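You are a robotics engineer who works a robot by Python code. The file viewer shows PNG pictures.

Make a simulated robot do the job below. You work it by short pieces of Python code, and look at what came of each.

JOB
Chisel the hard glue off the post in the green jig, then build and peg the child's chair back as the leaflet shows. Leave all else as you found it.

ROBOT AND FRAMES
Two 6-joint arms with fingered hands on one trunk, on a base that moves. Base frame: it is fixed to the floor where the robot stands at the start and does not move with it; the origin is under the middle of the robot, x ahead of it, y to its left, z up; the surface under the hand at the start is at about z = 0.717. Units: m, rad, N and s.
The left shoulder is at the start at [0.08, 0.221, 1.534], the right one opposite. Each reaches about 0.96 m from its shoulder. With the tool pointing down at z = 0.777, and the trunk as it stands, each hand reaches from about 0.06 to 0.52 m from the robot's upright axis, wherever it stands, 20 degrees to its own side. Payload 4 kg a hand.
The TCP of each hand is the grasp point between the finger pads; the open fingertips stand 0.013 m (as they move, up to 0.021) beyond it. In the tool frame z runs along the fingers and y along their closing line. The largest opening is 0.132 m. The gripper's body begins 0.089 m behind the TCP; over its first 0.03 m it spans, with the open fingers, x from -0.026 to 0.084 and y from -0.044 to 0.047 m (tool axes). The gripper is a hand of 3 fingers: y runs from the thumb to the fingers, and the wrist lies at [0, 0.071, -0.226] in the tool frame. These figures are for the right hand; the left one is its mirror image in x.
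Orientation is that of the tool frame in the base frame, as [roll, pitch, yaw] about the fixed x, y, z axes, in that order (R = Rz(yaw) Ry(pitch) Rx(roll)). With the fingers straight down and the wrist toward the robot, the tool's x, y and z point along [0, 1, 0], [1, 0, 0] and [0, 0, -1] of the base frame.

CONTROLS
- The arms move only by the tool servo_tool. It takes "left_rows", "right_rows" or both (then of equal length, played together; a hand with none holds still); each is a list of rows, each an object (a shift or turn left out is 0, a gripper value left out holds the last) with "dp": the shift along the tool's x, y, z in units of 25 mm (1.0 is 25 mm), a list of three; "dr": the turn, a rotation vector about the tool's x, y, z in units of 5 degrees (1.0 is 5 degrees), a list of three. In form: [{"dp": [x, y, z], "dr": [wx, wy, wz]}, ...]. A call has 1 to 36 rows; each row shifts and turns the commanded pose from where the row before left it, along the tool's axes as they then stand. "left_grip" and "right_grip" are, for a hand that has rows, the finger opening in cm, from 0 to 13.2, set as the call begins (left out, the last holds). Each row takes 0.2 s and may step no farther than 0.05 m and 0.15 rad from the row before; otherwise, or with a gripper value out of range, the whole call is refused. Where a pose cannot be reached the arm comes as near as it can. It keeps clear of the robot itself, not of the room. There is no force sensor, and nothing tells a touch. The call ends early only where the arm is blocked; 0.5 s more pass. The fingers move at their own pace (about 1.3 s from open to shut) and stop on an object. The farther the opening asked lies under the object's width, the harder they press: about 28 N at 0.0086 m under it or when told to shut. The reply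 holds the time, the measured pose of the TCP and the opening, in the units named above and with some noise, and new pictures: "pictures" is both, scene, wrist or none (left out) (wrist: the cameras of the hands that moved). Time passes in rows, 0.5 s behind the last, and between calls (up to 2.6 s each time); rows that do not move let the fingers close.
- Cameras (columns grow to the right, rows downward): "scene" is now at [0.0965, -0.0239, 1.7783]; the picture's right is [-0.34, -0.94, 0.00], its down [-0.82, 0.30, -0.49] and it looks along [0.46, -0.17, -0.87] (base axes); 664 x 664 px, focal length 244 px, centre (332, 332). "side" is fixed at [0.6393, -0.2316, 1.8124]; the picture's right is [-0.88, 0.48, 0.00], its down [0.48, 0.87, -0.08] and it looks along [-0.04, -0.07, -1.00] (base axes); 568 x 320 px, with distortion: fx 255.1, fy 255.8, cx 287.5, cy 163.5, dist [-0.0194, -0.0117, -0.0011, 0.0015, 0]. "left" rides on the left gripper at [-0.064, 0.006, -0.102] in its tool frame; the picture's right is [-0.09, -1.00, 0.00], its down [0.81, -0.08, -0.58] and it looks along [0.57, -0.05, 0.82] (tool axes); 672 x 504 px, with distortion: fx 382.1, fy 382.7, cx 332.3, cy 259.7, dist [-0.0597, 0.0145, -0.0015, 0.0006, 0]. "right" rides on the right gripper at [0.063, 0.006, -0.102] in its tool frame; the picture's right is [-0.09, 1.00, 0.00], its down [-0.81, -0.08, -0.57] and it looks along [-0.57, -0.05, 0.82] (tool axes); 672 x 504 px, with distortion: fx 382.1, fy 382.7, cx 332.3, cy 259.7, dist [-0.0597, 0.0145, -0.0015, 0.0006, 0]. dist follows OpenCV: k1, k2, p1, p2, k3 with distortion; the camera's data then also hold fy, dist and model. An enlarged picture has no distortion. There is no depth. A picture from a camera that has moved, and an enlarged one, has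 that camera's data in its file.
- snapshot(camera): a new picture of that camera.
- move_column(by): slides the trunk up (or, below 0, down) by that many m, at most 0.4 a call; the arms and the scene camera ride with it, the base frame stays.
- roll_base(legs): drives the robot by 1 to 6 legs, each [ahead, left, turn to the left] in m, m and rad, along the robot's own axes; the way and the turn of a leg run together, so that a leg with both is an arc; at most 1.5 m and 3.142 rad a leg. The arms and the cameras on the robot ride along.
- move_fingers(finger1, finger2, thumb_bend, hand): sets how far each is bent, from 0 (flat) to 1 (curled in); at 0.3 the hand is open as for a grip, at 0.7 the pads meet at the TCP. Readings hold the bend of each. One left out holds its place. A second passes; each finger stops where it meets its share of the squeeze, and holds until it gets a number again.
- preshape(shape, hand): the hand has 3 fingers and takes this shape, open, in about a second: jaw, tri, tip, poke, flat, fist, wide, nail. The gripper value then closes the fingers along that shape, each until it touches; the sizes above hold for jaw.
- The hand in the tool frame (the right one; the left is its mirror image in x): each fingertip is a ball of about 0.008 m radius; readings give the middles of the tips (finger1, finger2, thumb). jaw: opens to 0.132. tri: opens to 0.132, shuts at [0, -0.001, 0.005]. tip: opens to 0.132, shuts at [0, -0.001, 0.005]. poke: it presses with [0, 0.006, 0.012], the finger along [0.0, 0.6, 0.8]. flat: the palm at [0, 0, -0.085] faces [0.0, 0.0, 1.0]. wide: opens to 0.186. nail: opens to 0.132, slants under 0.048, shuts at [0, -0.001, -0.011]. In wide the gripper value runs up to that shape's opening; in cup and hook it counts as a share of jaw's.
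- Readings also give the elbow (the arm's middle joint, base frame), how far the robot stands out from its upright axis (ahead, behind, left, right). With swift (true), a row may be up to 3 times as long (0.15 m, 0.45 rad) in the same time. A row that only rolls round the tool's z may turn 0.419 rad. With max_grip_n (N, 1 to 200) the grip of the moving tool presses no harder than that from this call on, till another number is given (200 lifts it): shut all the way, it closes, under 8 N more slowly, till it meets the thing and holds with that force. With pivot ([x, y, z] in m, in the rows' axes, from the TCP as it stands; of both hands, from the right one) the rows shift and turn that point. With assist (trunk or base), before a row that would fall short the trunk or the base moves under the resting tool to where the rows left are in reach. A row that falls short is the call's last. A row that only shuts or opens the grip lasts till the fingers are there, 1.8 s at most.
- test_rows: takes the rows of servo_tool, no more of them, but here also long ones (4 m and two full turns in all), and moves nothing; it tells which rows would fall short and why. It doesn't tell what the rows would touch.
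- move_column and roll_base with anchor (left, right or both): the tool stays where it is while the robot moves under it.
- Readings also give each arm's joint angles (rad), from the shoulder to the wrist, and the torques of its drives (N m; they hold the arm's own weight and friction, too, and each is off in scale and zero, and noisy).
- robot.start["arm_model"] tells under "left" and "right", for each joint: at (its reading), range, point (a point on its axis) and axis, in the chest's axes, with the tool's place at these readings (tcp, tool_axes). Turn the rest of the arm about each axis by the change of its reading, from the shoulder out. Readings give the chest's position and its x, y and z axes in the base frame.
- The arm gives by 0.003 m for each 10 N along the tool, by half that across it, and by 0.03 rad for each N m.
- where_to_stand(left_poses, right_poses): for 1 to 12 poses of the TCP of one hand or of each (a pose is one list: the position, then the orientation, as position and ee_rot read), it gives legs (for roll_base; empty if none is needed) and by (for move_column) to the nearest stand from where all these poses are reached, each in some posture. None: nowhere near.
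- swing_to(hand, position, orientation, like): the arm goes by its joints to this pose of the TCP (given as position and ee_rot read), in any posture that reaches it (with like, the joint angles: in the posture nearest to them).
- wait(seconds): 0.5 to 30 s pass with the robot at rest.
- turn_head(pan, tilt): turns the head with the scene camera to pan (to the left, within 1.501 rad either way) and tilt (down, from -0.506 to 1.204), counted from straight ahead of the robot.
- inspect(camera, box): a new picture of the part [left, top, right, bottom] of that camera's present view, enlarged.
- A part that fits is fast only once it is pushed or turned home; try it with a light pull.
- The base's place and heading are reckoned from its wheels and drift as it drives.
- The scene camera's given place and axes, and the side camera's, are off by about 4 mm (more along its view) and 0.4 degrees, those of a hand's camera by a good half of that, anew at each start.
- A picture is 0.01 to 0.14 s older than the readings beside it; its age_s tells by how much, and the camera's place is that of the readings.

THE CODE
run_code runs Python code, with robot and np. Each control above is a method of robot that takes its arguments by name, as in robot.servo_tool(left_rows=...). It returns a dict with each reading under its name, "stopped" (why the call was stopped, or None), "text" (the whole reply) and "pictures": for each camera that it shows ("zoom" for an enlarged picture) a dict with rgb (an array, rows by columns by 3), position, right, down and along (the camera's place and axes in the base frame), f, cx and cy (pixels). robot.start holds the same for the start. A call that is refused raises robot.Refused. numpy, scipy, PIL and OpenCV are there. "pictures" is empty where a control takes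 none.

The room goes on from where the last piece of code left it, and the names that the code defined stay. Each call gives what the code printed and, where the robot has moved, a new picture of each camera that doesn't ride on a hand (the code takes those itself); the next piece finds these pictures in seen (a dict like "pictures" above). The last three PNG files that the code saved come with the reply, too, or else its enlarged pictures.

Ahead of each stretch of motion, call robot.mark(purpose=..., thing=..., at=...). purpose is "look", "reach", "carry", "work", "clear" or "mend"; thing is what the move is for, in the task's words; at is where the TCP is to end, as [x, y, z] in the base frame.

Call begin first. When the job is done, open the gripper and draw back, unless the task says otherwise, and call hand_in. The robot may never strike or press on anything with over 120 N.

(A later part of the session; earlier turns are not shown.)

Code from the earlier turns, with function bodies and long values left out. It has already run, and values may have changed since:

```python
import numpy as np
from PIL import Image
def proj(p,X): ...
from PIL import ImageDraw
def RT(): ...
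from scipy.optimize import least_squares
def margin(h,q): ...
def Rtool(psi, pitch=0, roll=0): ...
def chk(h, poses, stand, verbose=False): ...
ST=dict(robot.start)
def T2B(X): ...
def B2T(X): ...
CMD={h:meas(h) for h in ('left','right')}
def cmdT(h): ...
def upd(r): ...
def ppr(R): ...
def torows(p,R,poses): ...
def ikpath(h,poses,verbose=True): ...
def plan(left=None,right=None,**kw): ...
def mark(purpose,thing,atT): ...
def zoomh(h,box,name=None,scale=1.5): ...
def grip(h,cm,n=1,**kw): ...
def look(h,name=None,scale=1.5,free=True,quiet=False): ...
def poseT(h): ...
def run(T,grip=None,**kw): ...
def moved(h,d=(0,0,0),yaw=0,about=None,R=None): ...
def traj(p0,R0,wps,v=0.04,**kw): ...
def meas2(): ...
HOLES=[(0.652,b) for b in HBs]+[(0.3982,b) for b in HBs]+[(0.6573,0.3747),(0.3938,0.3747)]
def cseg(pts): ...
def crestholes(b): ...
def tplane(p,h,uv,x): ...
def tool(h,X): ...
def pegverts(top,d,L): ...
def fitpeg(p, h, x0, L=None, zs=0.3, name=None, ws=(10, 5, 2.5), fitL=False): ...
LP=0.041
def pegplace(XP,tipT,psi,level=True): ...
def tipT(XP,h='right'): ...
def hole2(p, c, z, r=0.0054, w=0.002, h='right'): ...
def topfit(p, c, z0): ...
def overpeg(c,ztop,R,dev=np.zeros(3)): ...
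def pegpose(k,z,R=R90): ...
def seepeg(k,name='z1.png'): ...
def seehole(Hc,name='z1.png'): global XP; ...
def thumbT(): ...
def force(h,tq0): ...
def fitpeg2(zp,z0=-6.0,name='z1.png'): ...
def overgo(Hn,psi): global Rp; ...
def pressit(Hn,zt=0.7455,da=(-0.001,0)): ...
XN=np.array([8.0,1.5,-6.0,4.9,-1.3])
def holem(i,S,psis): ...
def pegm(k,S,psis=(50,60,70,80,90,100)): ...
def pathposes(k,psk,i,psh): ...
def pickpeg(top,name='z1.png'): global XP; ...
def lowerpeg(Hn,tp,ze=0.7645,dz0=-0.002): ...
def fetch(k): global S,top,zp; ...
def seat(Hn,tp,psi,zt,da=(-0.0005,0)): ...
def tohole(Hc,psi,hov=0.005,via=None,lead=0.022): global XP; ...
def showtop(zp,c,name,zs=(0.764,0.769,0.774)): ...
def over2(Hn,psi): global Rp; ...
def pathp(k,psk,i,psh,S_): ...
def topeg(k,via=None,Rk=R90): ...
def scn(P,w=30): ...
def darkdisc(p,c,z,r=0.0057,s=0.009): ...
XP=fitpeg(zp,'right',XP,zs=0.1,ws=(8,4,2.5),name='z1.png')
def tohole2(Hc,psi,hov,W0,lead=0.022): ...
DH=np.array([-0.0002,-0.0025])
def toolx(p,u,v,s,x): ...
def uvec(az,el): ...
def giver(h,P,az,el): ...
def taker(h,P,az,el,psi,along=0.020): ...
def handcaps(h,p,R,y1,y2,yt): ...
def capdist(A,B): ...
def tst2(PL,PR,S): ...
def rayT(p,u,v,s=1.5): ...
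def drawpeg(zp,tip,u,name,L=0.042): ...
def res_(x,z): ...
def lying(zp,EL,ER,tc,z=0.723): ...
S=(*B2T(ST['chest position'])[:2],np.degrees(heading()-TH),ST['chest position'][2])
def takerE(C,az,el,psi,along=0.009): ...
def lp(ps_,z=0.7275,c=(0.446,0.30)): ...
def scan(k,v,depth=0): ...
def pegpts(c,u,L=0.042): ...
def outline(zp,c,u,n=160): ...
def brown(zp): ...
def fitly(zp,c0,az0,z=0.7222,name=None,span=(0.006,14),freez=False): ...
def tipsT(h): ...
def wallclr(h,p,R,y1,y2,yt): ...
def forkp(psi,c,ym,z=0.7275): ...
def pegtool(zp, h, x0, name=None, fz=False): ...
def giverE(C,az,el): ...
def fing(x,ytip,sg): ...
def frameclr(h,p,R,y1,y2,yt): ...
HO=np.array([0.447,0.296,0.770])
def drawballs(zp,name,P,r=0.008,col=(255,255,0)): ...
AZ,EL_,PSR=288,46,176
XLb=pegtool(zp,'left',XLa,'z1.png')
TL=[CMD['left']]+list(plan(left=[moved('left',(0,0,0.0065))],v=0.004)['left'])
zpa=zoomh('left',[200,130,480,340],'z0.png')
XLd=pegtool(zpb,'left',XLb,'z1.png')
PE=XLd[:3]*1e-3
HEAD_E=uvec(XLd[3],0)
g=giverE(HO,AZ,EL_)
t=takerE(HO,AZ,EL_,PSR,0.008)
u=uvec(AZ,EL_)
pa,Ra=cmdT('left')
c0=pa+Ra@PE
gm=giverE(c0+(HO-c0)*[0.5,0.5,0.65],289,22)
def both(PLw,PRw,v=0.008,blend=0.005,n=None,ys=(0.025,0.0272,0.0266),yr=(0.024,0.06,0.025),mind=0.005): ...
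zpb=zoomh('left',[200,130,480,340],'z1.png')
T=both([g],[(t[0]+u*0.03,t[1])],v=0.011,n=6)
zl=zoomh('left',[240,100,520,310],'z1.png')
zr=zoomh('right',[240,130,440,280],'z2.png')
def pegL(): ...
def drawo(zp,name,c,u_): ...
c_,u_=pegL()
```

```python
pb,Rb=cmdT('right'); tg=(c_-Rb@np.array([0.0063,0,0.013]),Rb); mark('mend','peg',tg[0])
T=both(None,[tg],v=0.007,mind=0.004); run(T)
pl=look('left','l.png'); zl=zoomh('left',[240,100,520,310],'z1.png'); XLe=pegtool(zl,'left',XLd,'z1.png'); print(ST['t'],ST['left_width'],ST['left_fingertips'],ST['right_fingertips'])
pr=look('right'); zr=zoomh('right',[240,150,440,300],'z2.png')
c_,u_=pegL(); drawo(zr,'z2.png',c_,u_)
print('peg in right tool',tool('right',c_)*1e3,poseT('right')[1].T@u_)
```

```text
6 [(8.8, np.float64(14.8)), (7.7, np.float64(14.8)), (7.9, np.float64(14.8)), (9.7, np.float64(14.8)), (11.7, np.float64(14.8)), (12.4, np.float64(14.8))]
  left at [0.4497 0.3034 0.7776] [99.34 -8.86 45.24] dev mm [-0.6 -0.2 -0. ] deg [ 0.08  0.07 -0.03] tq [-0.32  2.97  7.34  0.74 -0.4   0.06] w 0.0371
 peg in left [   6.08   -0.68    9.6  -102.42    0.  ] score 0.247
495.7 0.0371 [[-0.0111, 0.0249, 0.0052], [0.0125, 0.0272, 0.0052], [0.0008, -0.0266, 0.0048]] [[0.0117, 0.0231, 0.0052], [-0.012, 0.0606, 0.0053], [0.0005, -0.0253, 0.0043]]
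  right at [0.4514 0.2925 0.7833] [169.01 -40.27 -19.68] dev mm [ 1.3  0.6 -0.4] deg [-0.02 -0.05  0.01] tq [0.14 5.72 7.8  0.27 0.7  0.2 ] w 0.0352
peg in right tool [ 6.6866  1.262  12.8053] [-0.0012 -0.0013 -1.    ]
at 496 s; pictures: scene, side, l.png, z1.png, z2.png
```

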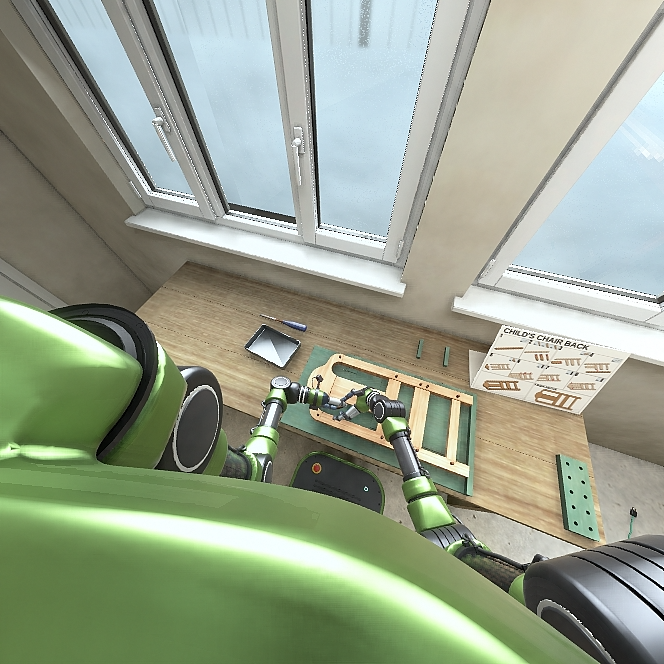

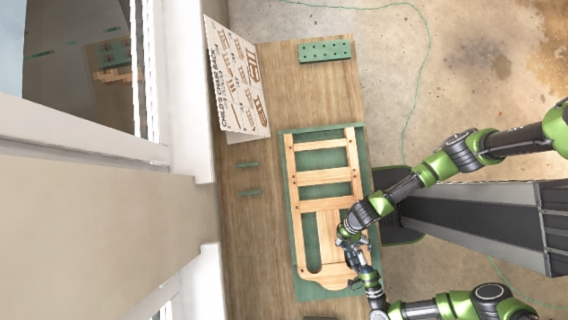

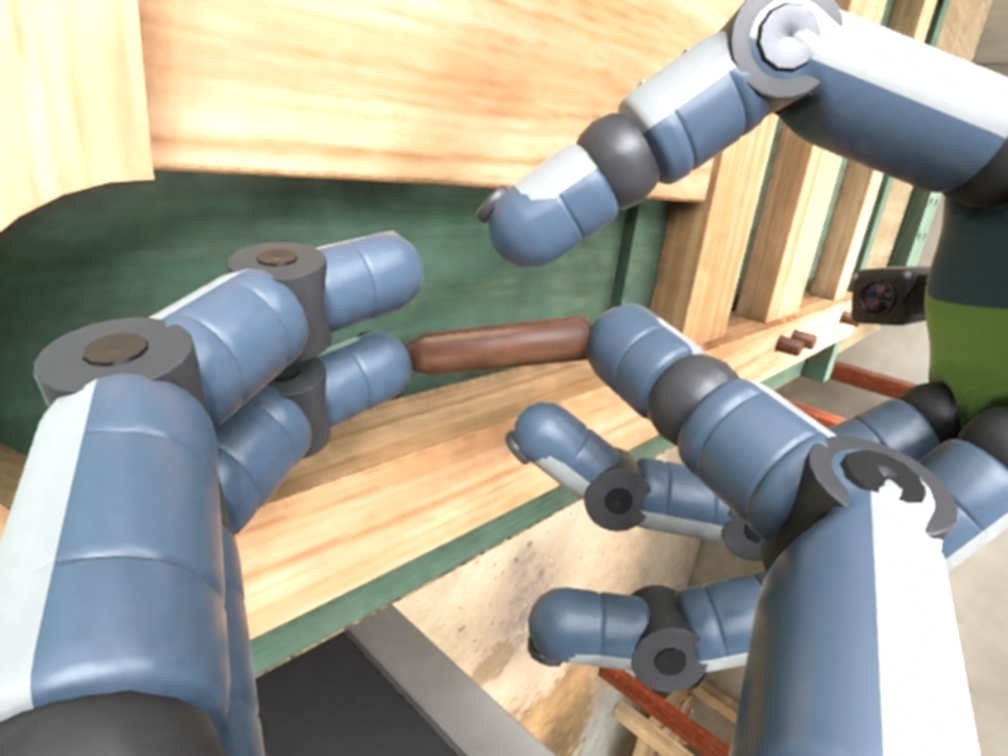

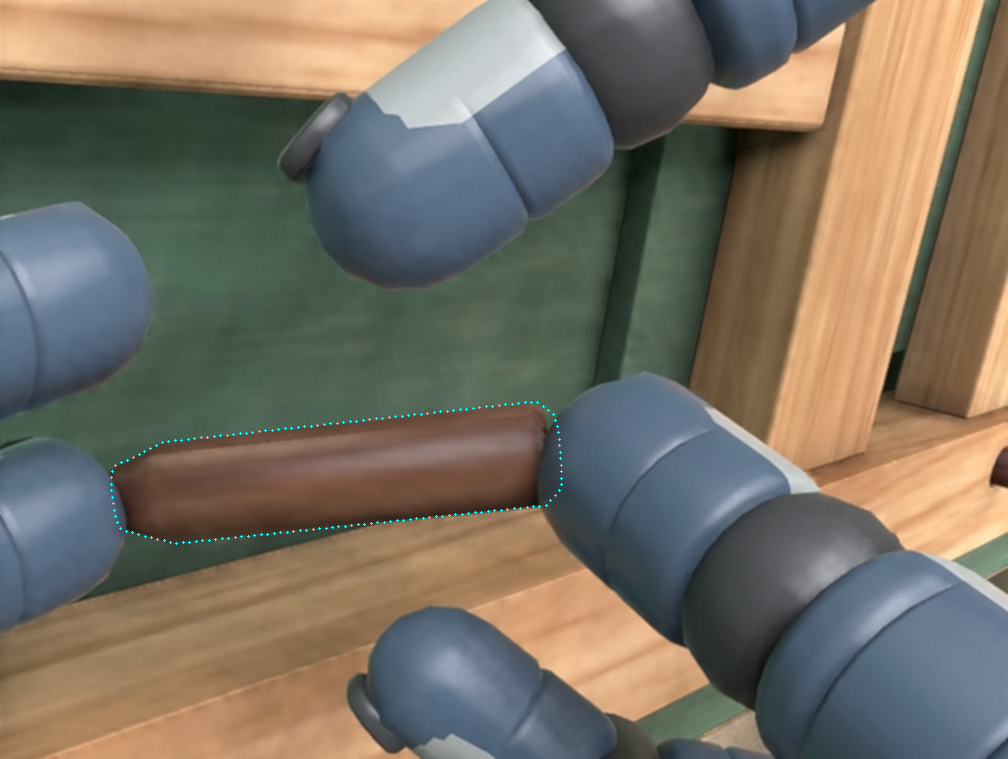

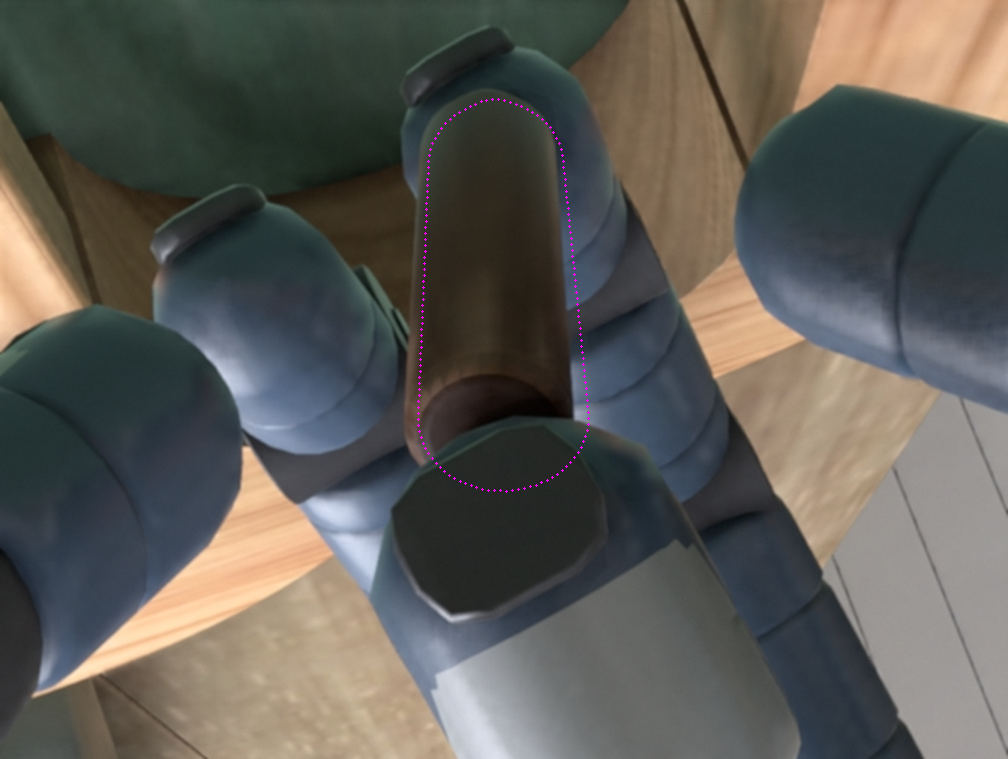

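```python
drawballs(zl,'z1.png',tipsT('right')[[0]],col=(0,255,255)); drawballs(zl,'z1.png',tipsT('right')[[2]],r=0.009,col=(0,255,255))
zr=zoomh('right',[240,150,440,300],'z2.png')
# peg outline points picked in the right picture
Pk=np.array([(408,400),(411,320),(416,220),(421,150),(450,100),(488,89),(525,100),(555,150),(562,230),(568,310),(573,400)],float)/1.5-.5
pb,Rb=poseT('right'); Hd=np.array([(430,404),(455,380),(487,375),(520,381),(548,402)],float)/1.5-.5
def res_(x,z):
    c=pb+Rb@np.array([x[0],x[1],z])*1e-3 if False else pb+Rb@(np.array([x[0],x[1],z])*1e-3); uu=Rb@np.array([x[2]*1e-2,x[3]*1e-2,-1]); uu/=np.linalg.norm(uu)
    P,N=outline(zr,c,uu,600); out=[]
    for q in Pk: i=np.linalg.norm(P-q,axis=1).argmin(); out.append((q-P[i])@N[i])
    H=proj(zr,T2B(pegpts(c,uu)[-48:])); H=np.r_[H,H[:1]]; H=np.concatenate([H[i]+(H[i+1]-H[i])*np.linspace(0,1,10)[:,None] for i in range(48)])
    return np.r_[out,[np.linalg.norm(H-q,axis=1).min()*0.5 for q in Hd],x[2]*0.5,x[3]*0.5]
for z in (12,13,14):
    x=least_squares(res_,[7,0.5,0,0],args=(z,),diff_step=0.02,x_scale=1); print(z,np.round(x.x,2),np.round(np.sqrt((x.fun**2).mean()),2))
drawballs(zr,'z2.png',tipsT('right')[[0]],col=(0,255,255)); drawballs(zr,'z2.png',tipsT('right')[[2]],r=0.009,col=(0,255,255))
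print('XN',XN,'XP',XP)
```

```text
12 [ 7.75  0.68 -1.25 -0.69] 0.87
13 [ 7.31  0.65 -1.6  -0.73] 0.76
14 [ 6.86  0.63 -2.01 -0.77] 0.76
XN [ 8.   1.5 -6.   4.9 -1.3] XP [ 7.0821  0.9381 -4.763   6.1352  0.0184]
at 496 s; pictures: z1.png, z2.png
```

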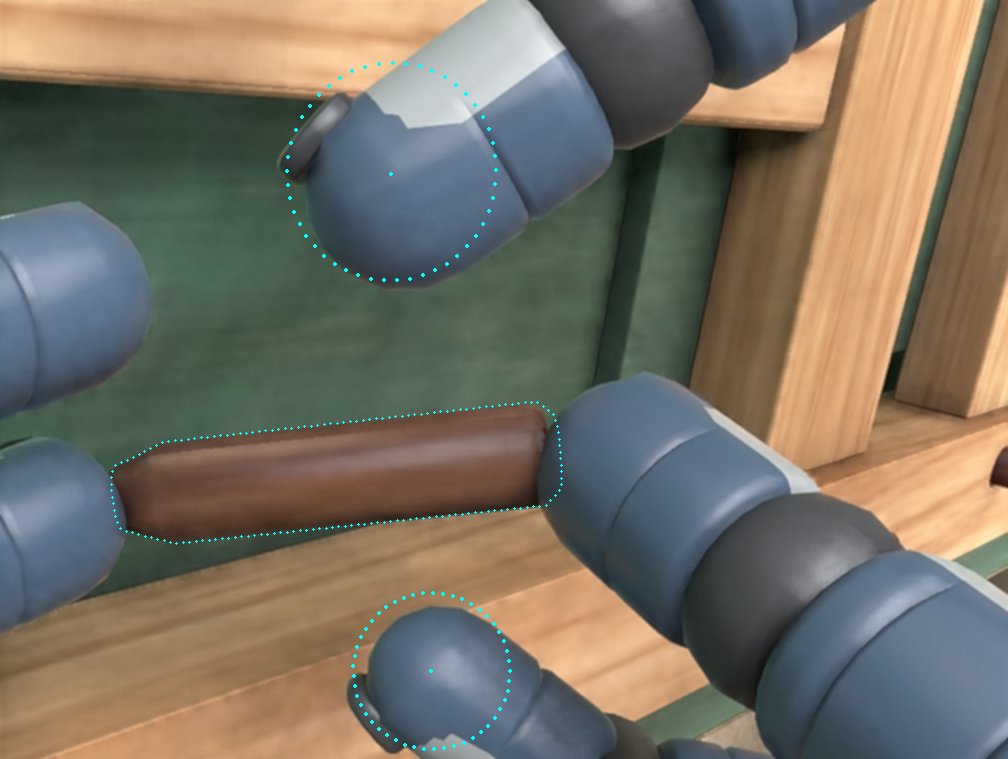

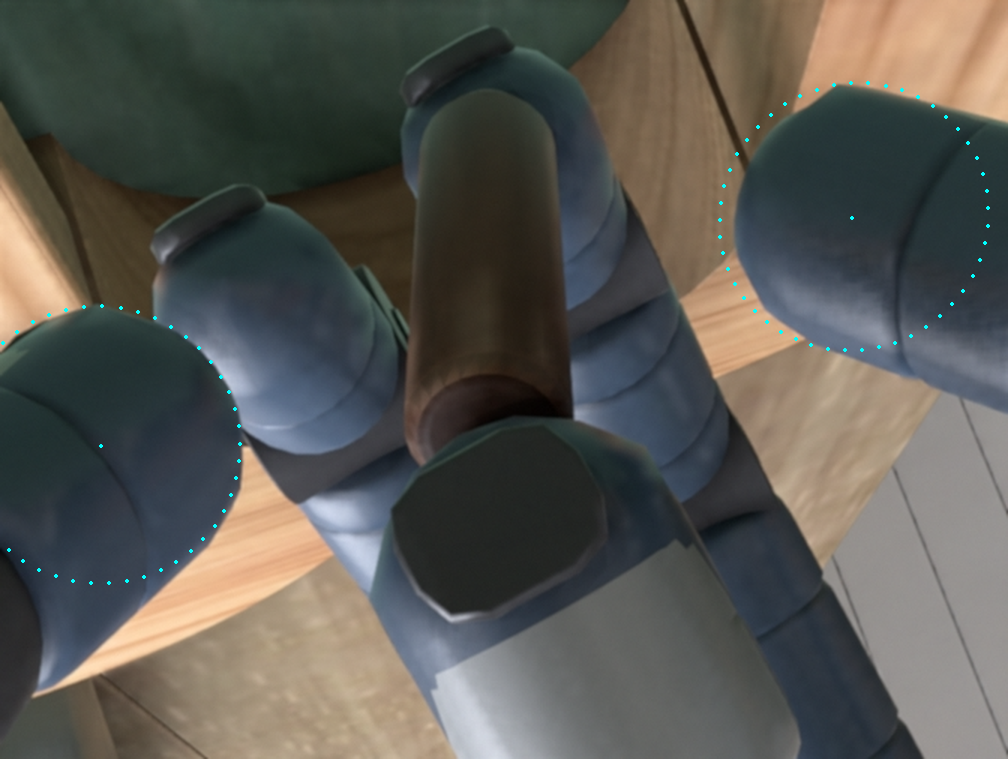

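```python
upd(robot.move_fingers(finger1=0.662,thumb_bend=0.672,hand='right')); print(ST['right_fingertips'],ST['right_bend'])
pl=look('left'); zl=zoomh('left',[240,100,520,310],'z1.png'); XLe=pegtool(zl,'left',XLd,'z1.png'); print(ST['t'],ST['left_width'],ST['left_fingertips'])
pr=look('right'); zr=zoomh('right',[240,150,440,300],'z2.png')
```

```text
[[0.0118, 0.0171, 0.0064], [-0.012, 0.0606, 0.0053], [0.0, -0.0155, 0.0043]] [0.65, 0.38, 0.67]
  left at [0.4497 0.3034 0.7777] [99.37 -8.86 45.27] dev mm [-0.2 -0.1  0.1] deg [-0.    0.02  0.01] tq [-0.35  2.79  7.25  0.71 -0.34  0.  ] w 0.0371
 peg in left [   6.09   -0.82    9.6  -102.26    0.  ] score 0.247
496.5 0.0371 [[-0.0111, 0.0249, 0.0052], [0.0125, 0.0272, 0.0052], [0.0008, -0.0266, 0.0048]]
  right at [0.4513 0.2924 0.7834] [169.03 -40.27 -19.67] dev mm [ 0.4  0.2 -0. ] deg [-0.01 -0.03  0.01] tq [0.39 5.64 8.09 0.37 0.58 0.15] w 0.0192
at 497 s; pictures: scene, side, z1.png, z2.png
```

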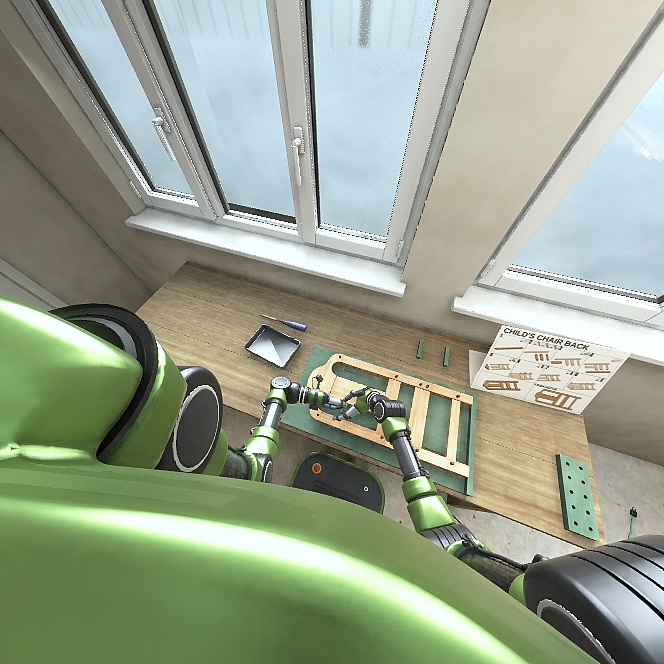

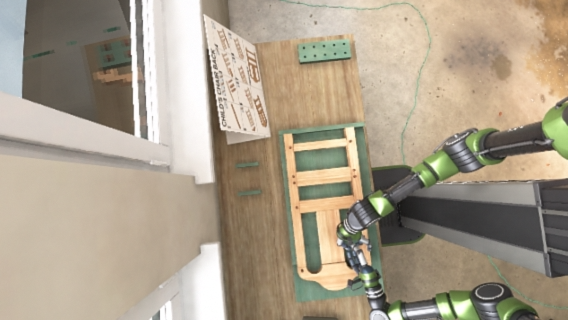

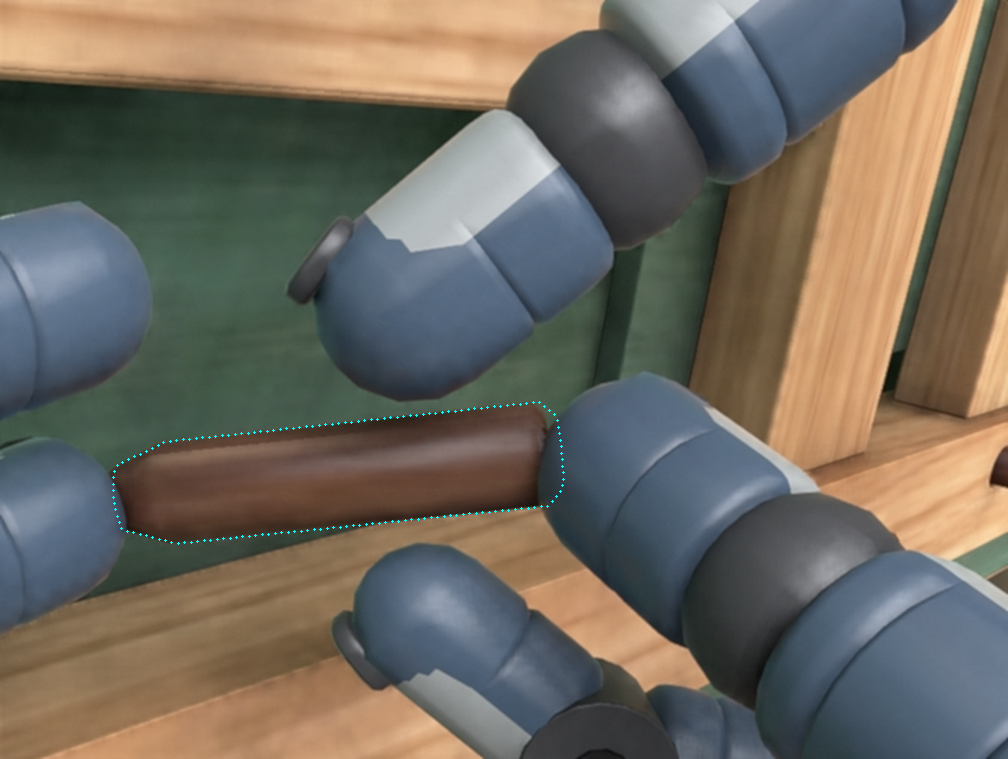

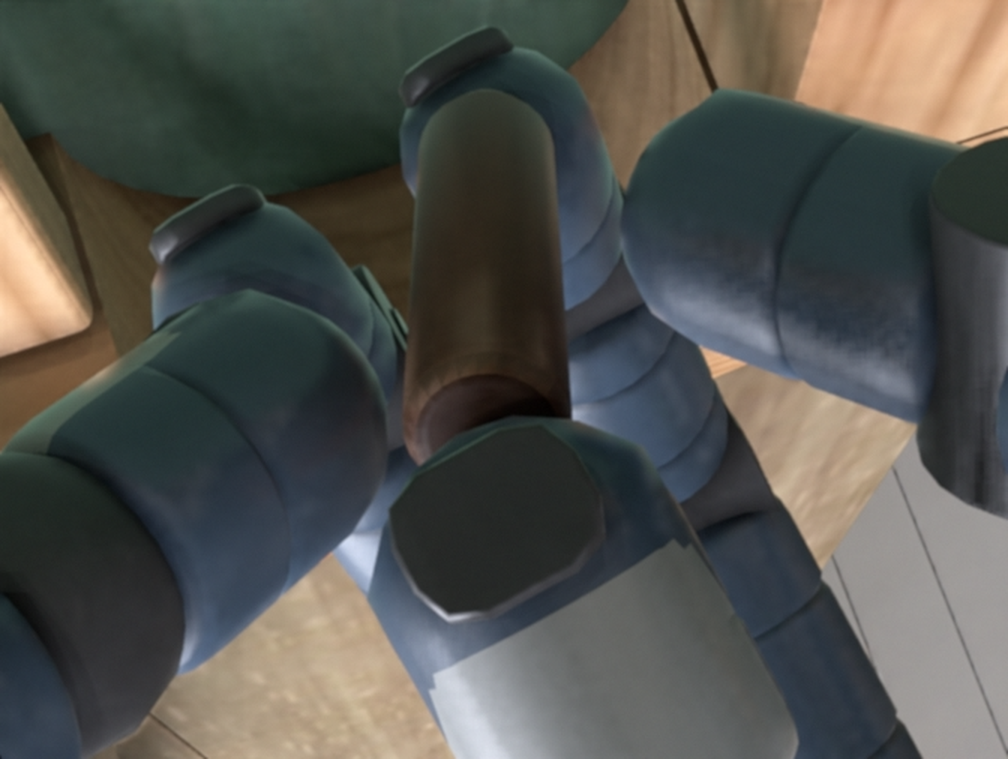

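```python
upd(robot.move_fingers(finger1=0.697,thumb_bend=0.70,hand='right')); print(ST['right_fingertips'],ST['right_bend'])
pl=look('left',free=False); zl=zoomh('left',[240,100,520,310],'z1.png'); XLe=pegtool(zl,'left',XLd,'z1.png'); print(ST['t'],ST['left_width'],ST['left_fingertips'])
pr=look('right',free=False); zr=zoomh('right',[240,150,440,300],'z2.png')
F=np.array(ST['right_fingertips']); print(np.linalg.norm(F[0]-F[2]))
```

```text
[[0.0122, 0.0117, 0.0062], [-0.012, 0.0606, 0.0053], [0.0003, -0.0075, 0.0043]] [0.67, 0.38, 0.7]
  left at [0.4495 0.3034 0.7777] [99.3  -8.9  45.27] dev mm [-0.3 -0.   0. ] deg [ 0.01 -0.03 -0.06] tq [-1.04  3.03  7.29  0.83 -0.25 -0.03] w 0.0372
 peg in left [  7.    -0.41   9.6  -98.94   0.  ] score 0.224
497.9 0.0372 [[-0.0111, 0.0249, 0.0052], [0.0123, 0.0282, 0.0059], [0.0008, -0.0266, 0.0048]]
  right at [0.4515 0.2924 0.7834] [169.03 -40.27 -19.67] dev mm [ 0.3 -0.   0. ] deg [-0.01 -0.01  0.01] tq [0.24 5.57 7.73 0.46 0.49 0.21] w 0.0079
0.02266848031959796
at 498 s; pictures: scene, side, z1.png, z2.png
```

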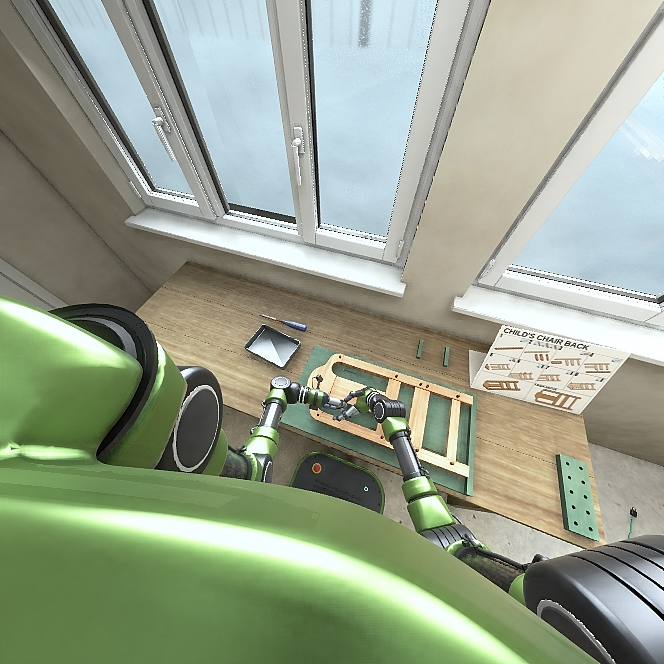

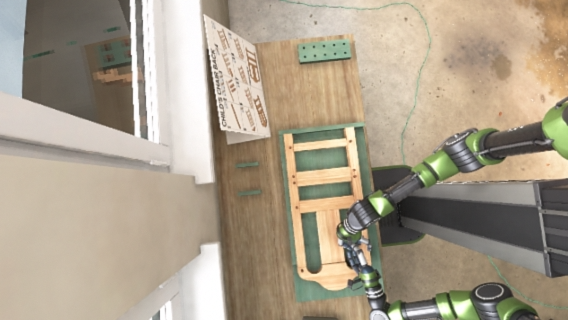

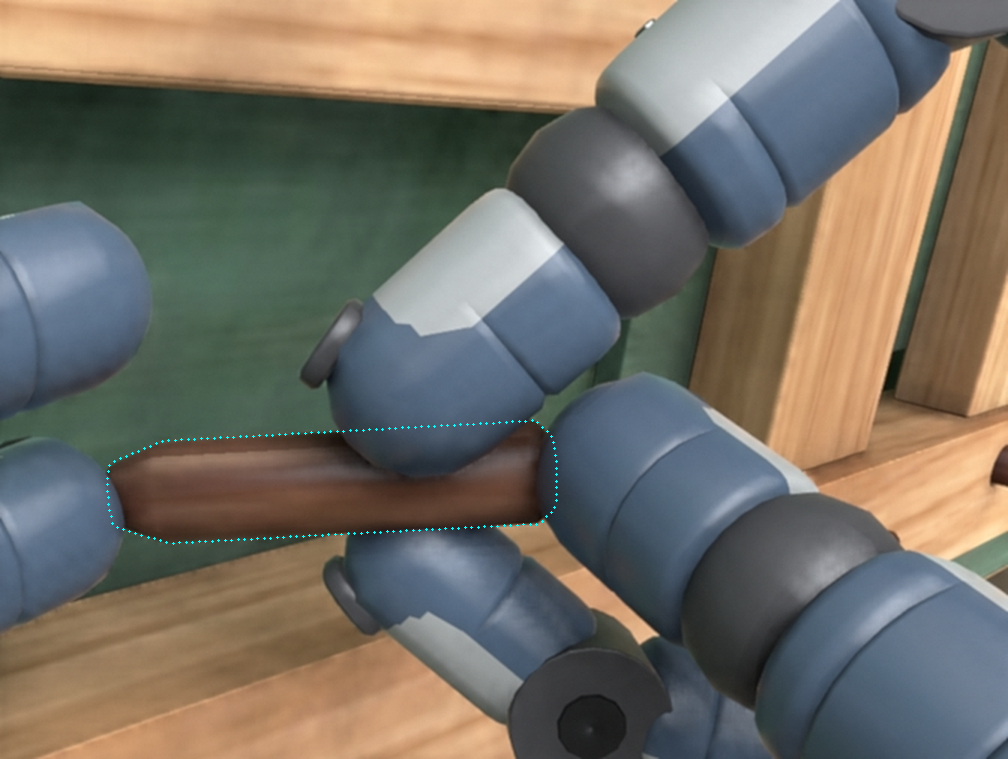

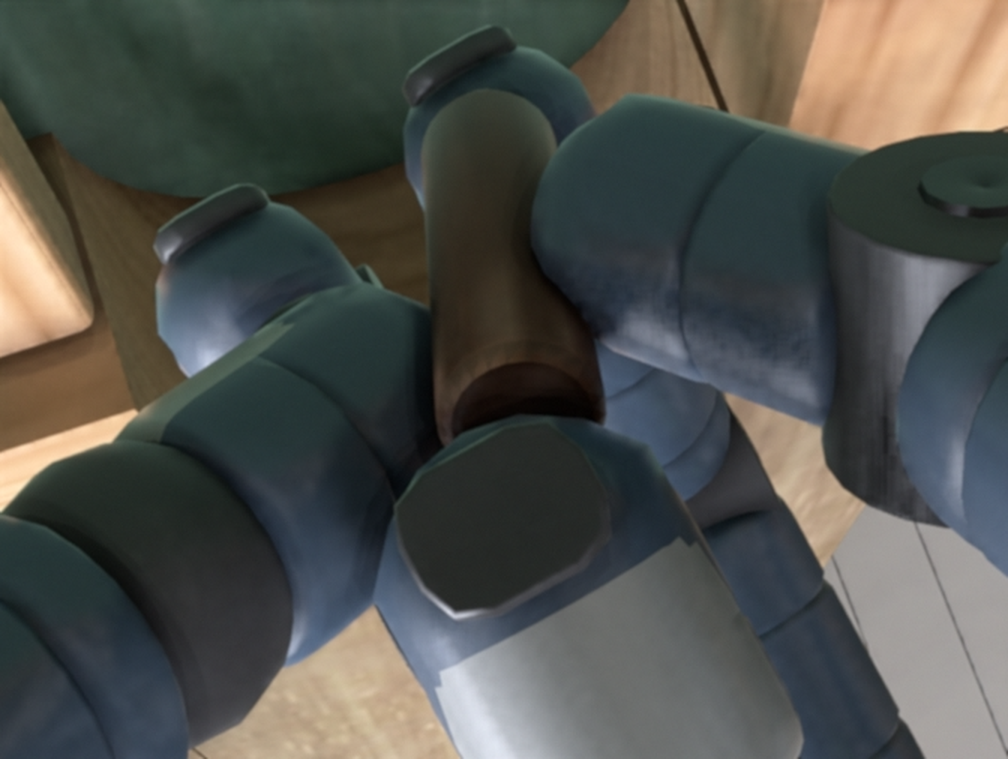

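```python
pa,Ra=poseT('left'); pb,Rb=poseT('right'); Bc=handcaps('right',pb,Rb,0.0117,0.06,0.0085)
print([ (s_,capdist(handcaps('left',pa-Ra[:,2]*s_,Ra,0.033,0.033,0.034),Bc)) for s_ in (0,0.005,0.01,0.02,0.03,0.05,0.08)])
mark('clear','peg',pa-Ra[:,2]*0.08)
r=grip('left',5.0,max_grip_n=20); print(ST['t'],ST['left_fingertips'],ST['right_fingertips'])
pl=look('left'); zl=zoomh('left',[240,100,520,310],'z1.png')
pr=look('right'); zr=zoomh('right',[240,150,440,300],'z2.png')
```

```text
[(0, (0.0041, 6, 1)), (0.005, (0.0049, 6, 1)), (0.01, (0.0066, 6, 1)), (0.02, (0.0123, 6, 1)), (0.03, (0.0197, 6, 1)), (0.05, (0.0274, 6, 4)), (0.08, (0.0448, 6, 4))]
498.9 [[-0.0115, 0.0315, 0.0046], [0.0117, 0.0333, 0.0049], [-0.0002, -0.0328, 0.0029]] [[0.0122, 0.0108, 0.0063], [-0.012, 0.0606, 0.0053], [0.0008, -0.0088, 0.004]]
  left at [0.4496 0.3034 0.7777] [99.34 -8.86 45.27] dev mm [-0.2 -0.1 -0. ] deg [-0.    0.01 -0.02] tq [-0.03  3.12  7.69  0.68 -0.42  0.04] w 0.0496
  right at [0.4513 0.2925 0.7834] [169.02 -40.28 -19.67] dev mm [0.2 0.1 0. ] deg [-0.   -0.01  0.  ] tq [0.79 5.43 7.88 0.37 0.62 0.14] w 0.008
at 499 s; pictures: scene, side, z1.png, z2.png
```

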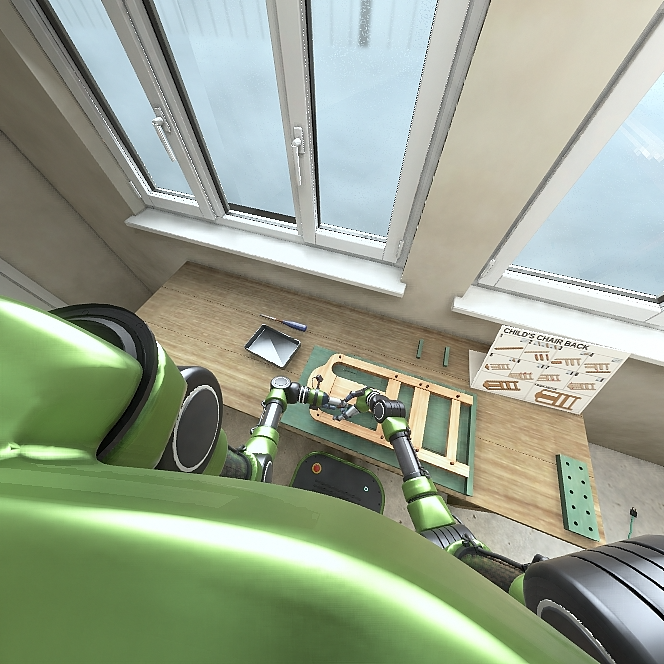

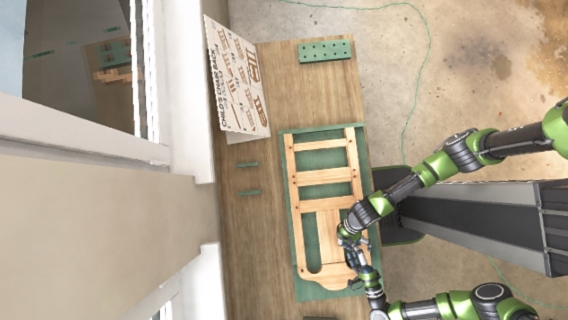

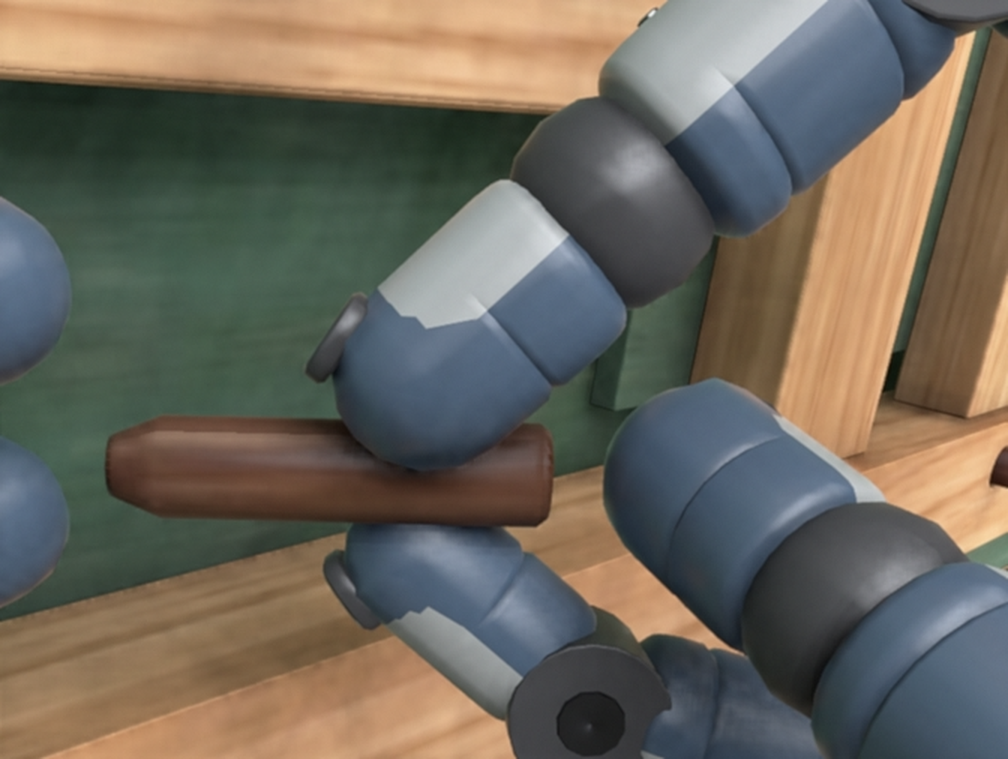

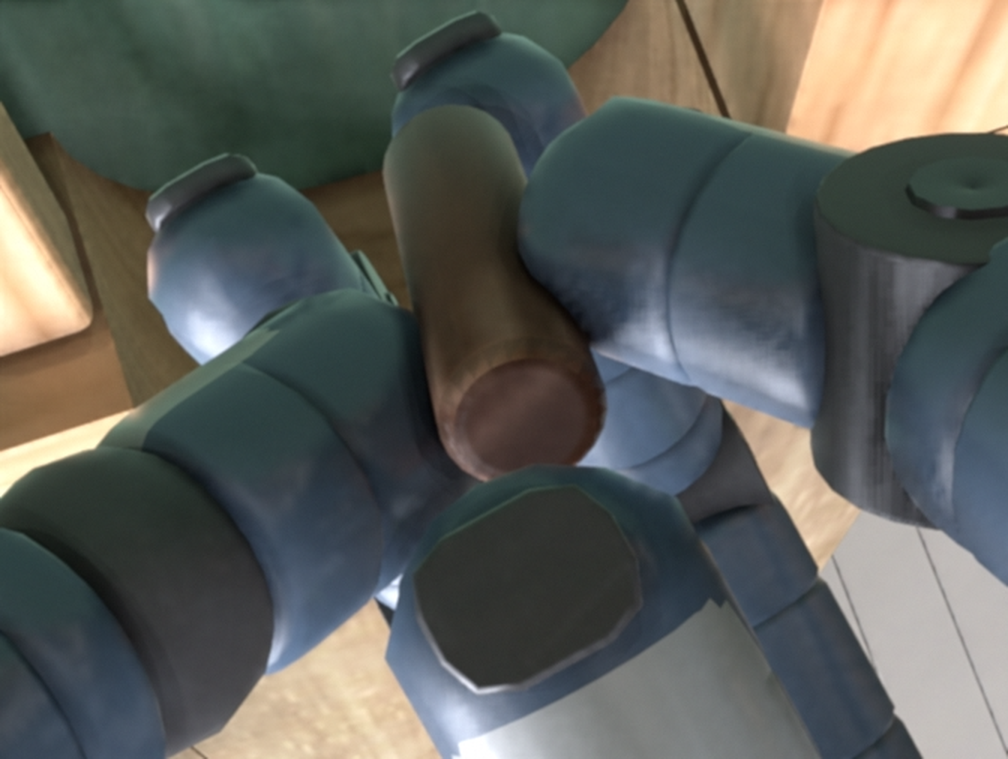

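```python
XLf=pegtool(zl,'left',[6.5,-0.3,9.6,-95,0],fz=True)
pa,Ra=poseT('left'); c_=pa+Ra@(XLf[:3]*1e-3); u_=Ra@uvec(XLf[3],XLf[4]); print('from left camera: top',tool('right',c_+u_*0.021)*1e3,'tip',tool('right',c_-u_*0.021)*1e3)
zp=zoomh('right',[280,130,380,260],'z1.png'); XP=fitpeg2(zp,-7.0); print(XP,LP,DH,HOLES[9])
Hc=np.array([0.3925,0.3713])
for psi in (180,188,197,205):
    tg=pegplace(XP,[*Hc,0.757],psi); pp=overpeg(Hc,0.745,Rtool(psi)); print(psi,np.round(ppr(tg[1]),1),round(float(chk('right',[tg,(tg[0]-[0,0,0.025],tg[1]),pp],S)[0]),2))
```

```text
peg in left [  5.96  -0.12  10.18 -96.82  -5.3 ] score 0.272
from left camera: top [ 6.2671  3.934  -7.9579] tip [ 8.397  -1.24   33.6677]
 peg top [ 6.52  2.34 -6.92] tip [ 3.79 -1.66] tilt deg [-3.8 -5.6] n 93 res 0.44
[ 6.5222  2.3416 -6.9159  3.7873 -1.6589] 0.041 [-0.0002 -0.0025] (0.3938, 0.3747)
180 [-179.8    3.8   -5.6] 0.63
188 [-171.8    3.8   -5.6] 0.65
197 [-162.8    3.8   -5.6] 0.67
205 [-154.8    3.8   -5.6] 0.69
at 499 s; pictures: z1.png
```

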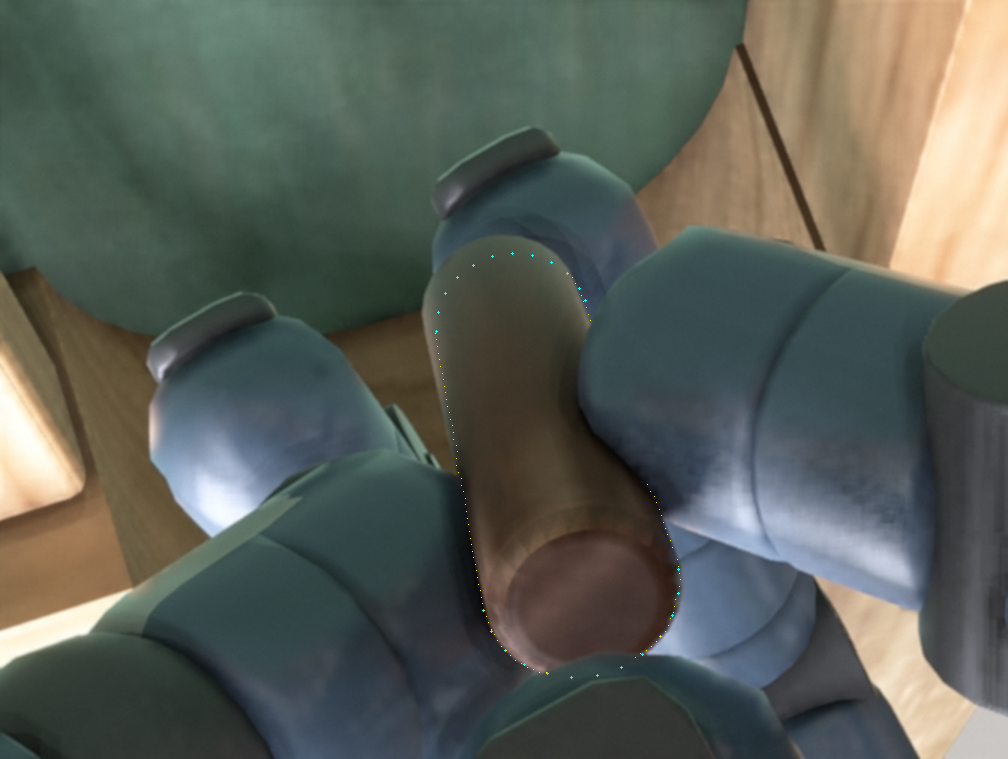

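```python
XP=np.array([6.8,2.3,-7.0,4.7,-2.2]); PSI=185
pa,Ra=cmdT('left'); park=(np.array([0.46,0.62,0.93]),Rtool(112))
TL=list(traj(*CMD['left'],[(T2B(p),RT()@R) for p,R in [(pa-Ra[:,2]*0.025,Ra)]],v=0.010))
TL+=list(traj(*TL[-1],[(T2B(p),RT()@R) for p,R in [(pa-Ra[:,2]*0.10,Ra),park]],v=0.035,blend=0.03))
tg=pegplace(XP,[*Hc,0.759],PSI); w1=pegplace(XP,[0.437,0.325,0.768],PSI); w2=pegplace(XP,[Hc[0]+0.004,Hc[1]-0.004,0.768],PSI)
TR=[CMD['right']]*7+list(plan(right=[w1,w2,tg],v=0.012,blend=0.006)['right']); N=max(len(TL),len(TR))
TL+=[TL[-1]]*(N-len(TL)); TR+=[TR[-1]]*(N-len(TR)); T={'left':TL,'right':TR}; ok=True
top=XP[:3]*1e-3; dx=(XP[3:5]-XP[:2])*1e-3; tipt=top+np.array([*dx,0.0415])
for (pl_,Rl),(pr_,Rr) in zip(TL,TR):
    pa,Ra=B2T(pl_),RT().T@Rl; pb,Rb=B2T(pr_),RT().T@Rr
    B_=handcaps('right',pb,Rb,0.011,0.06,0.009)+[(pb+Rb@top,pb+Rb@tipt,0.005)]; cd=capdist(handcaps('left',pa,Ra,0.033,0.033,0.034),B_)
    print(np.round(pa,3),'tip',np.round(pb+Rb@tipt,3),cd,frameclr('right',pb,Rb,0.011,0.06,0.009)[:3]); ok&=cd[0]>0.0025
for h in T:
    qs=ikpath(h,T[h],False); m_=None if qs is None else round(min(margin(h,x).min() for x in qs),2); print(h,m_); ok&=m_ is not None and m_>0
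print(ok,N,robot.test_rows(**{h+'_rows':torows(*CMD[h],T[h]) for h in T})['text'][:100])
```

```text
[0.449 0.305 0.78 ] tip [0.445 0.312 0.755] (0.0004, 3, 11) [  29.5   33.3 1000. ]
[0.448 0.309 0.784] tip [0.445 0.312 0.755] (0.0041, 3, 11) [  29.5   33.3 1000. ]
[0.446 0.314 0.789] tip [0.445 0.312 0.755] (0.0098, 6, 1) [  29.5   33.3 1000. ]
[0.445 0.318 0.793] tip [0.445 0.312 0.755] (0.0137, 6, 1) [  29.5   33.3 1000. ]
[0.444 0.32  0.795] tip [0.445 0.312 0.755] (0.0158, 6, 1) [  29.5   33.3 1000. ]
[0.441 0.329 0.804] tip [0.445 0.312 0.755] (0.0249, 6, 4) [  29.5   33.3 1000. ]
[0.435 0.347 0.822] tip [0.445 0.312 0.755] (0.0343, 6, 4) [  29.5   33.3 1000. ]
[0.43  0.371 0.843] tip [0.445 0.313 0.755] (0.0558, 6, 4) [  30.    34.6 1000. ]
[0.431 0.4   0.857] tip [0.443 0.315 0.756] (0.0781, 6, 5) [  31.1   37.2 1000. ]
[0.435 0.431 0.867] tip [0.442 0.317 0.757] (0.0978, 6, 5) [  32.8   40.4 1000. ]
[0.439 0.461 0.877] tip [0.44  0.319 0.758] (0.1126, 6, 9) [  34.9   43.7 1000. ]
[0.443 0.492 0.887] tip [0.439 0.321 0.76 ] (0.1225, 6, 9) [  37.4   47.1 1000. ]
[0.447 0.522 0.897] tip [0.438 0.322 0.763] (0.1318, 7, 9) [  40.2   50.5 1000. ]
[0.451 0.553 0.908] tip [0.437 0.324 0.766] (0.14, 7, 9) [  43.3   54.  1000. ]
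[0.455 0.583 0.918] tip [0.431 0.331 0.767] (0.1549, 8, 9) [ 42.7  58.2 133.8]
[0.458 0.608 0.926] tip [0.423 0.34  0.767] (0.1696, 8, 9) [41.6 62.8 45.7]
[0.46 0.62 0.93] tip [0.415 0.348 0.767] (0.1739, 8, 9) [40.7 68.  40.7]
[0.46 0.62 0.93] tip [0.407 0.356 0.767] (0.1673, 8, 9) [39.1 73.6 38.9]
[0.46 0.62 0.93] tip [0.399 0.364 0.767] (0.1612, 8, 9) [38.6 79.4 38.6]
[0.46 0.62 0.93] tip [0.394 0.37  0.762] (0.1591, 8, 9) [33.6 79.5 33.6]
[0.46 0.62 0.93] tip [0.392 0.371 0.758] (0.1592, 8, 9) [29.7 77.7 29.7]
left -0.03
right 0.42
False 21 left hand would fall short: row 14, 16 (row 14: joint 5 at its end (1 is at the shoulder); short by
at 499 s; pictures: scene, side
```

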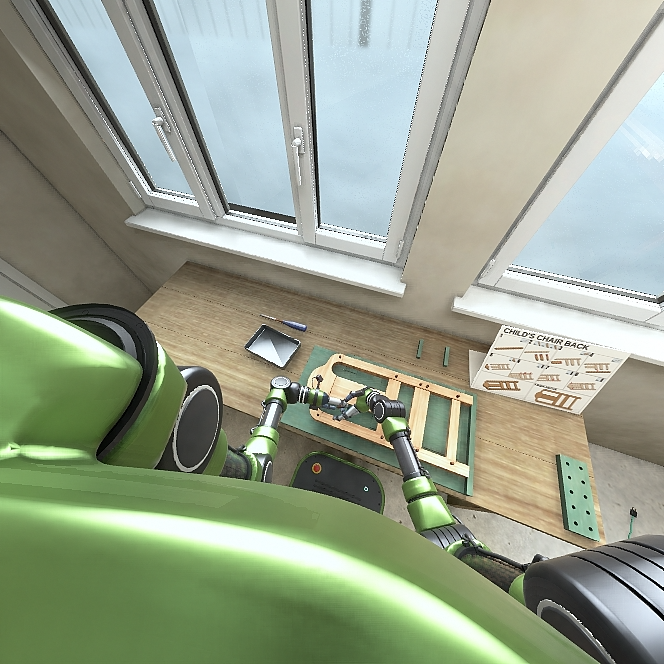

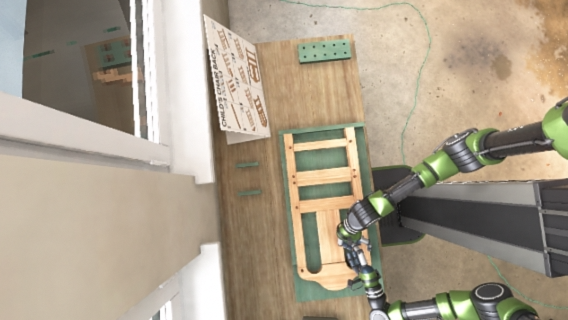

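```python
pa,Ra=cmdT('left')
for psi_,pk in ((135,[0.46,0.62,0.93]),(150,[0.46,0.64,0.94]),(135,[0.50,0.62,0.92]),(165,[0.46,0.66,0.94])):
    park=(np.array(pk),Rtool(psi_))
    TL=list(traj(*CMD['left'],[(T2B(p),RT()@R) for p,R in [(pa-Ra[:,2]*0.025,Ra)]],v=0.010))
    TL+=list(traj(*TL[-1],[(T2B(p),RT()@R) for p,R in [(pa-Ra[:,2]*0.10,Ra),park]],v=0.035,blend=0.03))
    qs=ikpath('left',TL,False); m_=None if qs is None else round(min(margin('left',x).min() for x in qs),2); print(psi_,pk,m_,len(TL))
    if m_ is not None and m_>0.1: break
else: raise Exception('no park')
w1=pegplace(XP,[0.437,0.325,0.768],PSI)
TR=[CMD['right']]*7+list(plan(right=[w1],v=0.012,n=10)['right']); N=max(len(TL),len(TR))
TL+=[TL[-1]]*(N-len(TL)); TR+=[TR[-1]]*(N-len(TR)); T={'left':TL,'right':TR}
print(min(capdist(handcaps('left',B2T(a[0]),RT().T@a[1],0.033,0.033,0.034),handcaps('right',B2T(b[0]),RT().T@b[1],0.011,0.06,0.009)) for a,b in zip(TL,TR)),N)
mark('carry','peg',tg[0]-[0,0,0.026])
run(T); look('left')
pr=look('right','r.png'); zp=zoomh('right',[280,130,380,260],'z1.png'); print(ST['right_fingertips']); XP1=fitpeg2(zp,-7.0); print(tipT(XP1))
```

```text
135 [0.46, 0.62, 0.93] 0.08 17
150 [0.46, 0.64, 0.94] 0.08 19
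135 [0.5, 0.62, 0.92] 0.09 17
165 [0.46, 0.66, 0.94] 0.09 20
Traceback (most recent call last):
  File "code308", line 8, in <module>
    else: raise Exception('no park')
          ^^^^^^^^^^^^^^^^^^^^^^^^^^
Exception: no park
at 499 s; pictures: none, as the robot has not moved
```

```python
park=(np.array([0.47,0.62,0.925]),Rtool(135))
TL=list(traj(*CMD['left'],[(T2B(p),RT()@R) for p,R in [(pa-Ra[:,2]*0.025,Ra)]],v=0.010))
TL+=list(traj(*TL[-1],[(T2B(p),RT()@R) for p,R in [(pa-Ra[:,2]*0.10,Ra),park]],v=0.035,blend=0.03))
qs=ikpath('left',TL,False); print([round(float(margin('left',x).min()),2) for x in qs])
w1=pegplace(XP,[0.437,0.325,0.768],PSI)
TR=[CMD['right']]*7+list(plan(right=[w1],v=0.012,n=10)['right']); N=max(len(TL),len(TR))
TL+=[TL[-1]]*(N-len(TL)); TR+=[TR[-1]]*(N-len(TR)); T={'left':TL,'right':TR}
print(min(capdist(handcaps('left',B2T(a[0]),RT().T@a[1],0.033,0.033,0.034),handcaps('right',B2T(b[0]),RT().T@b[1],0.011,0.06,0.009)) for a,b in zip(TL,TR)),N)
mark('carry','peg',tg[0]-[0,0,0.026])
run(T); look('left')
pr=look('right','r.png'); zp=zoomh('right',[280,130,380,260],'z1.png'); print(ST['right_fingertips']); XP1=fitpeg2(zp,-7.0); print(tipT(XP1))
```

```text
[0.35, 0.34, 0.32, 0.3, 0.29, 0.25, 0.17, 0.08, 0.08, 0.11, 0.13, 0.16, 0.19, 0.21, 0.22, 0.23, 0.24]
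(0.0044, 6, 1) 17
  left at [0.4692 0.6211 0.9241] [135.19   0.18   0.29] dev mm [-0.8  1.1 -0.9] deg [-0.33 -0.08  0.19] tq [-0.03  5.15  9.75  0.38  0.07  0.12] w 0.0499
  right at [0.4388 0.3321 0.8011] [-175.08    3.11   -6.19] dev mm [ 0.9  0.5 -0.3] deg [-0.16 -0.13 -0.23] tq [ 1.21 10.72  7.82 -0.32  0.37  0.03] w 0.0079
[[0.0122, 0.0108, 0.0063], [-0.012, 0.0606, 0.0053], [-0.0001, -0.0094, 0.0037]]
 peg top [ 5.03  2.45 -4.82] tip [ 4.31 -2.5 ] tilt deg [-1.  -6.9] n 140 res 0.43
(array([0.4376, 0.3255, 0.7656]), array([ 0.0152, -0.0344, -0.9993]))
at 504 s; pictures: scene, side, r.png, z1.png
```

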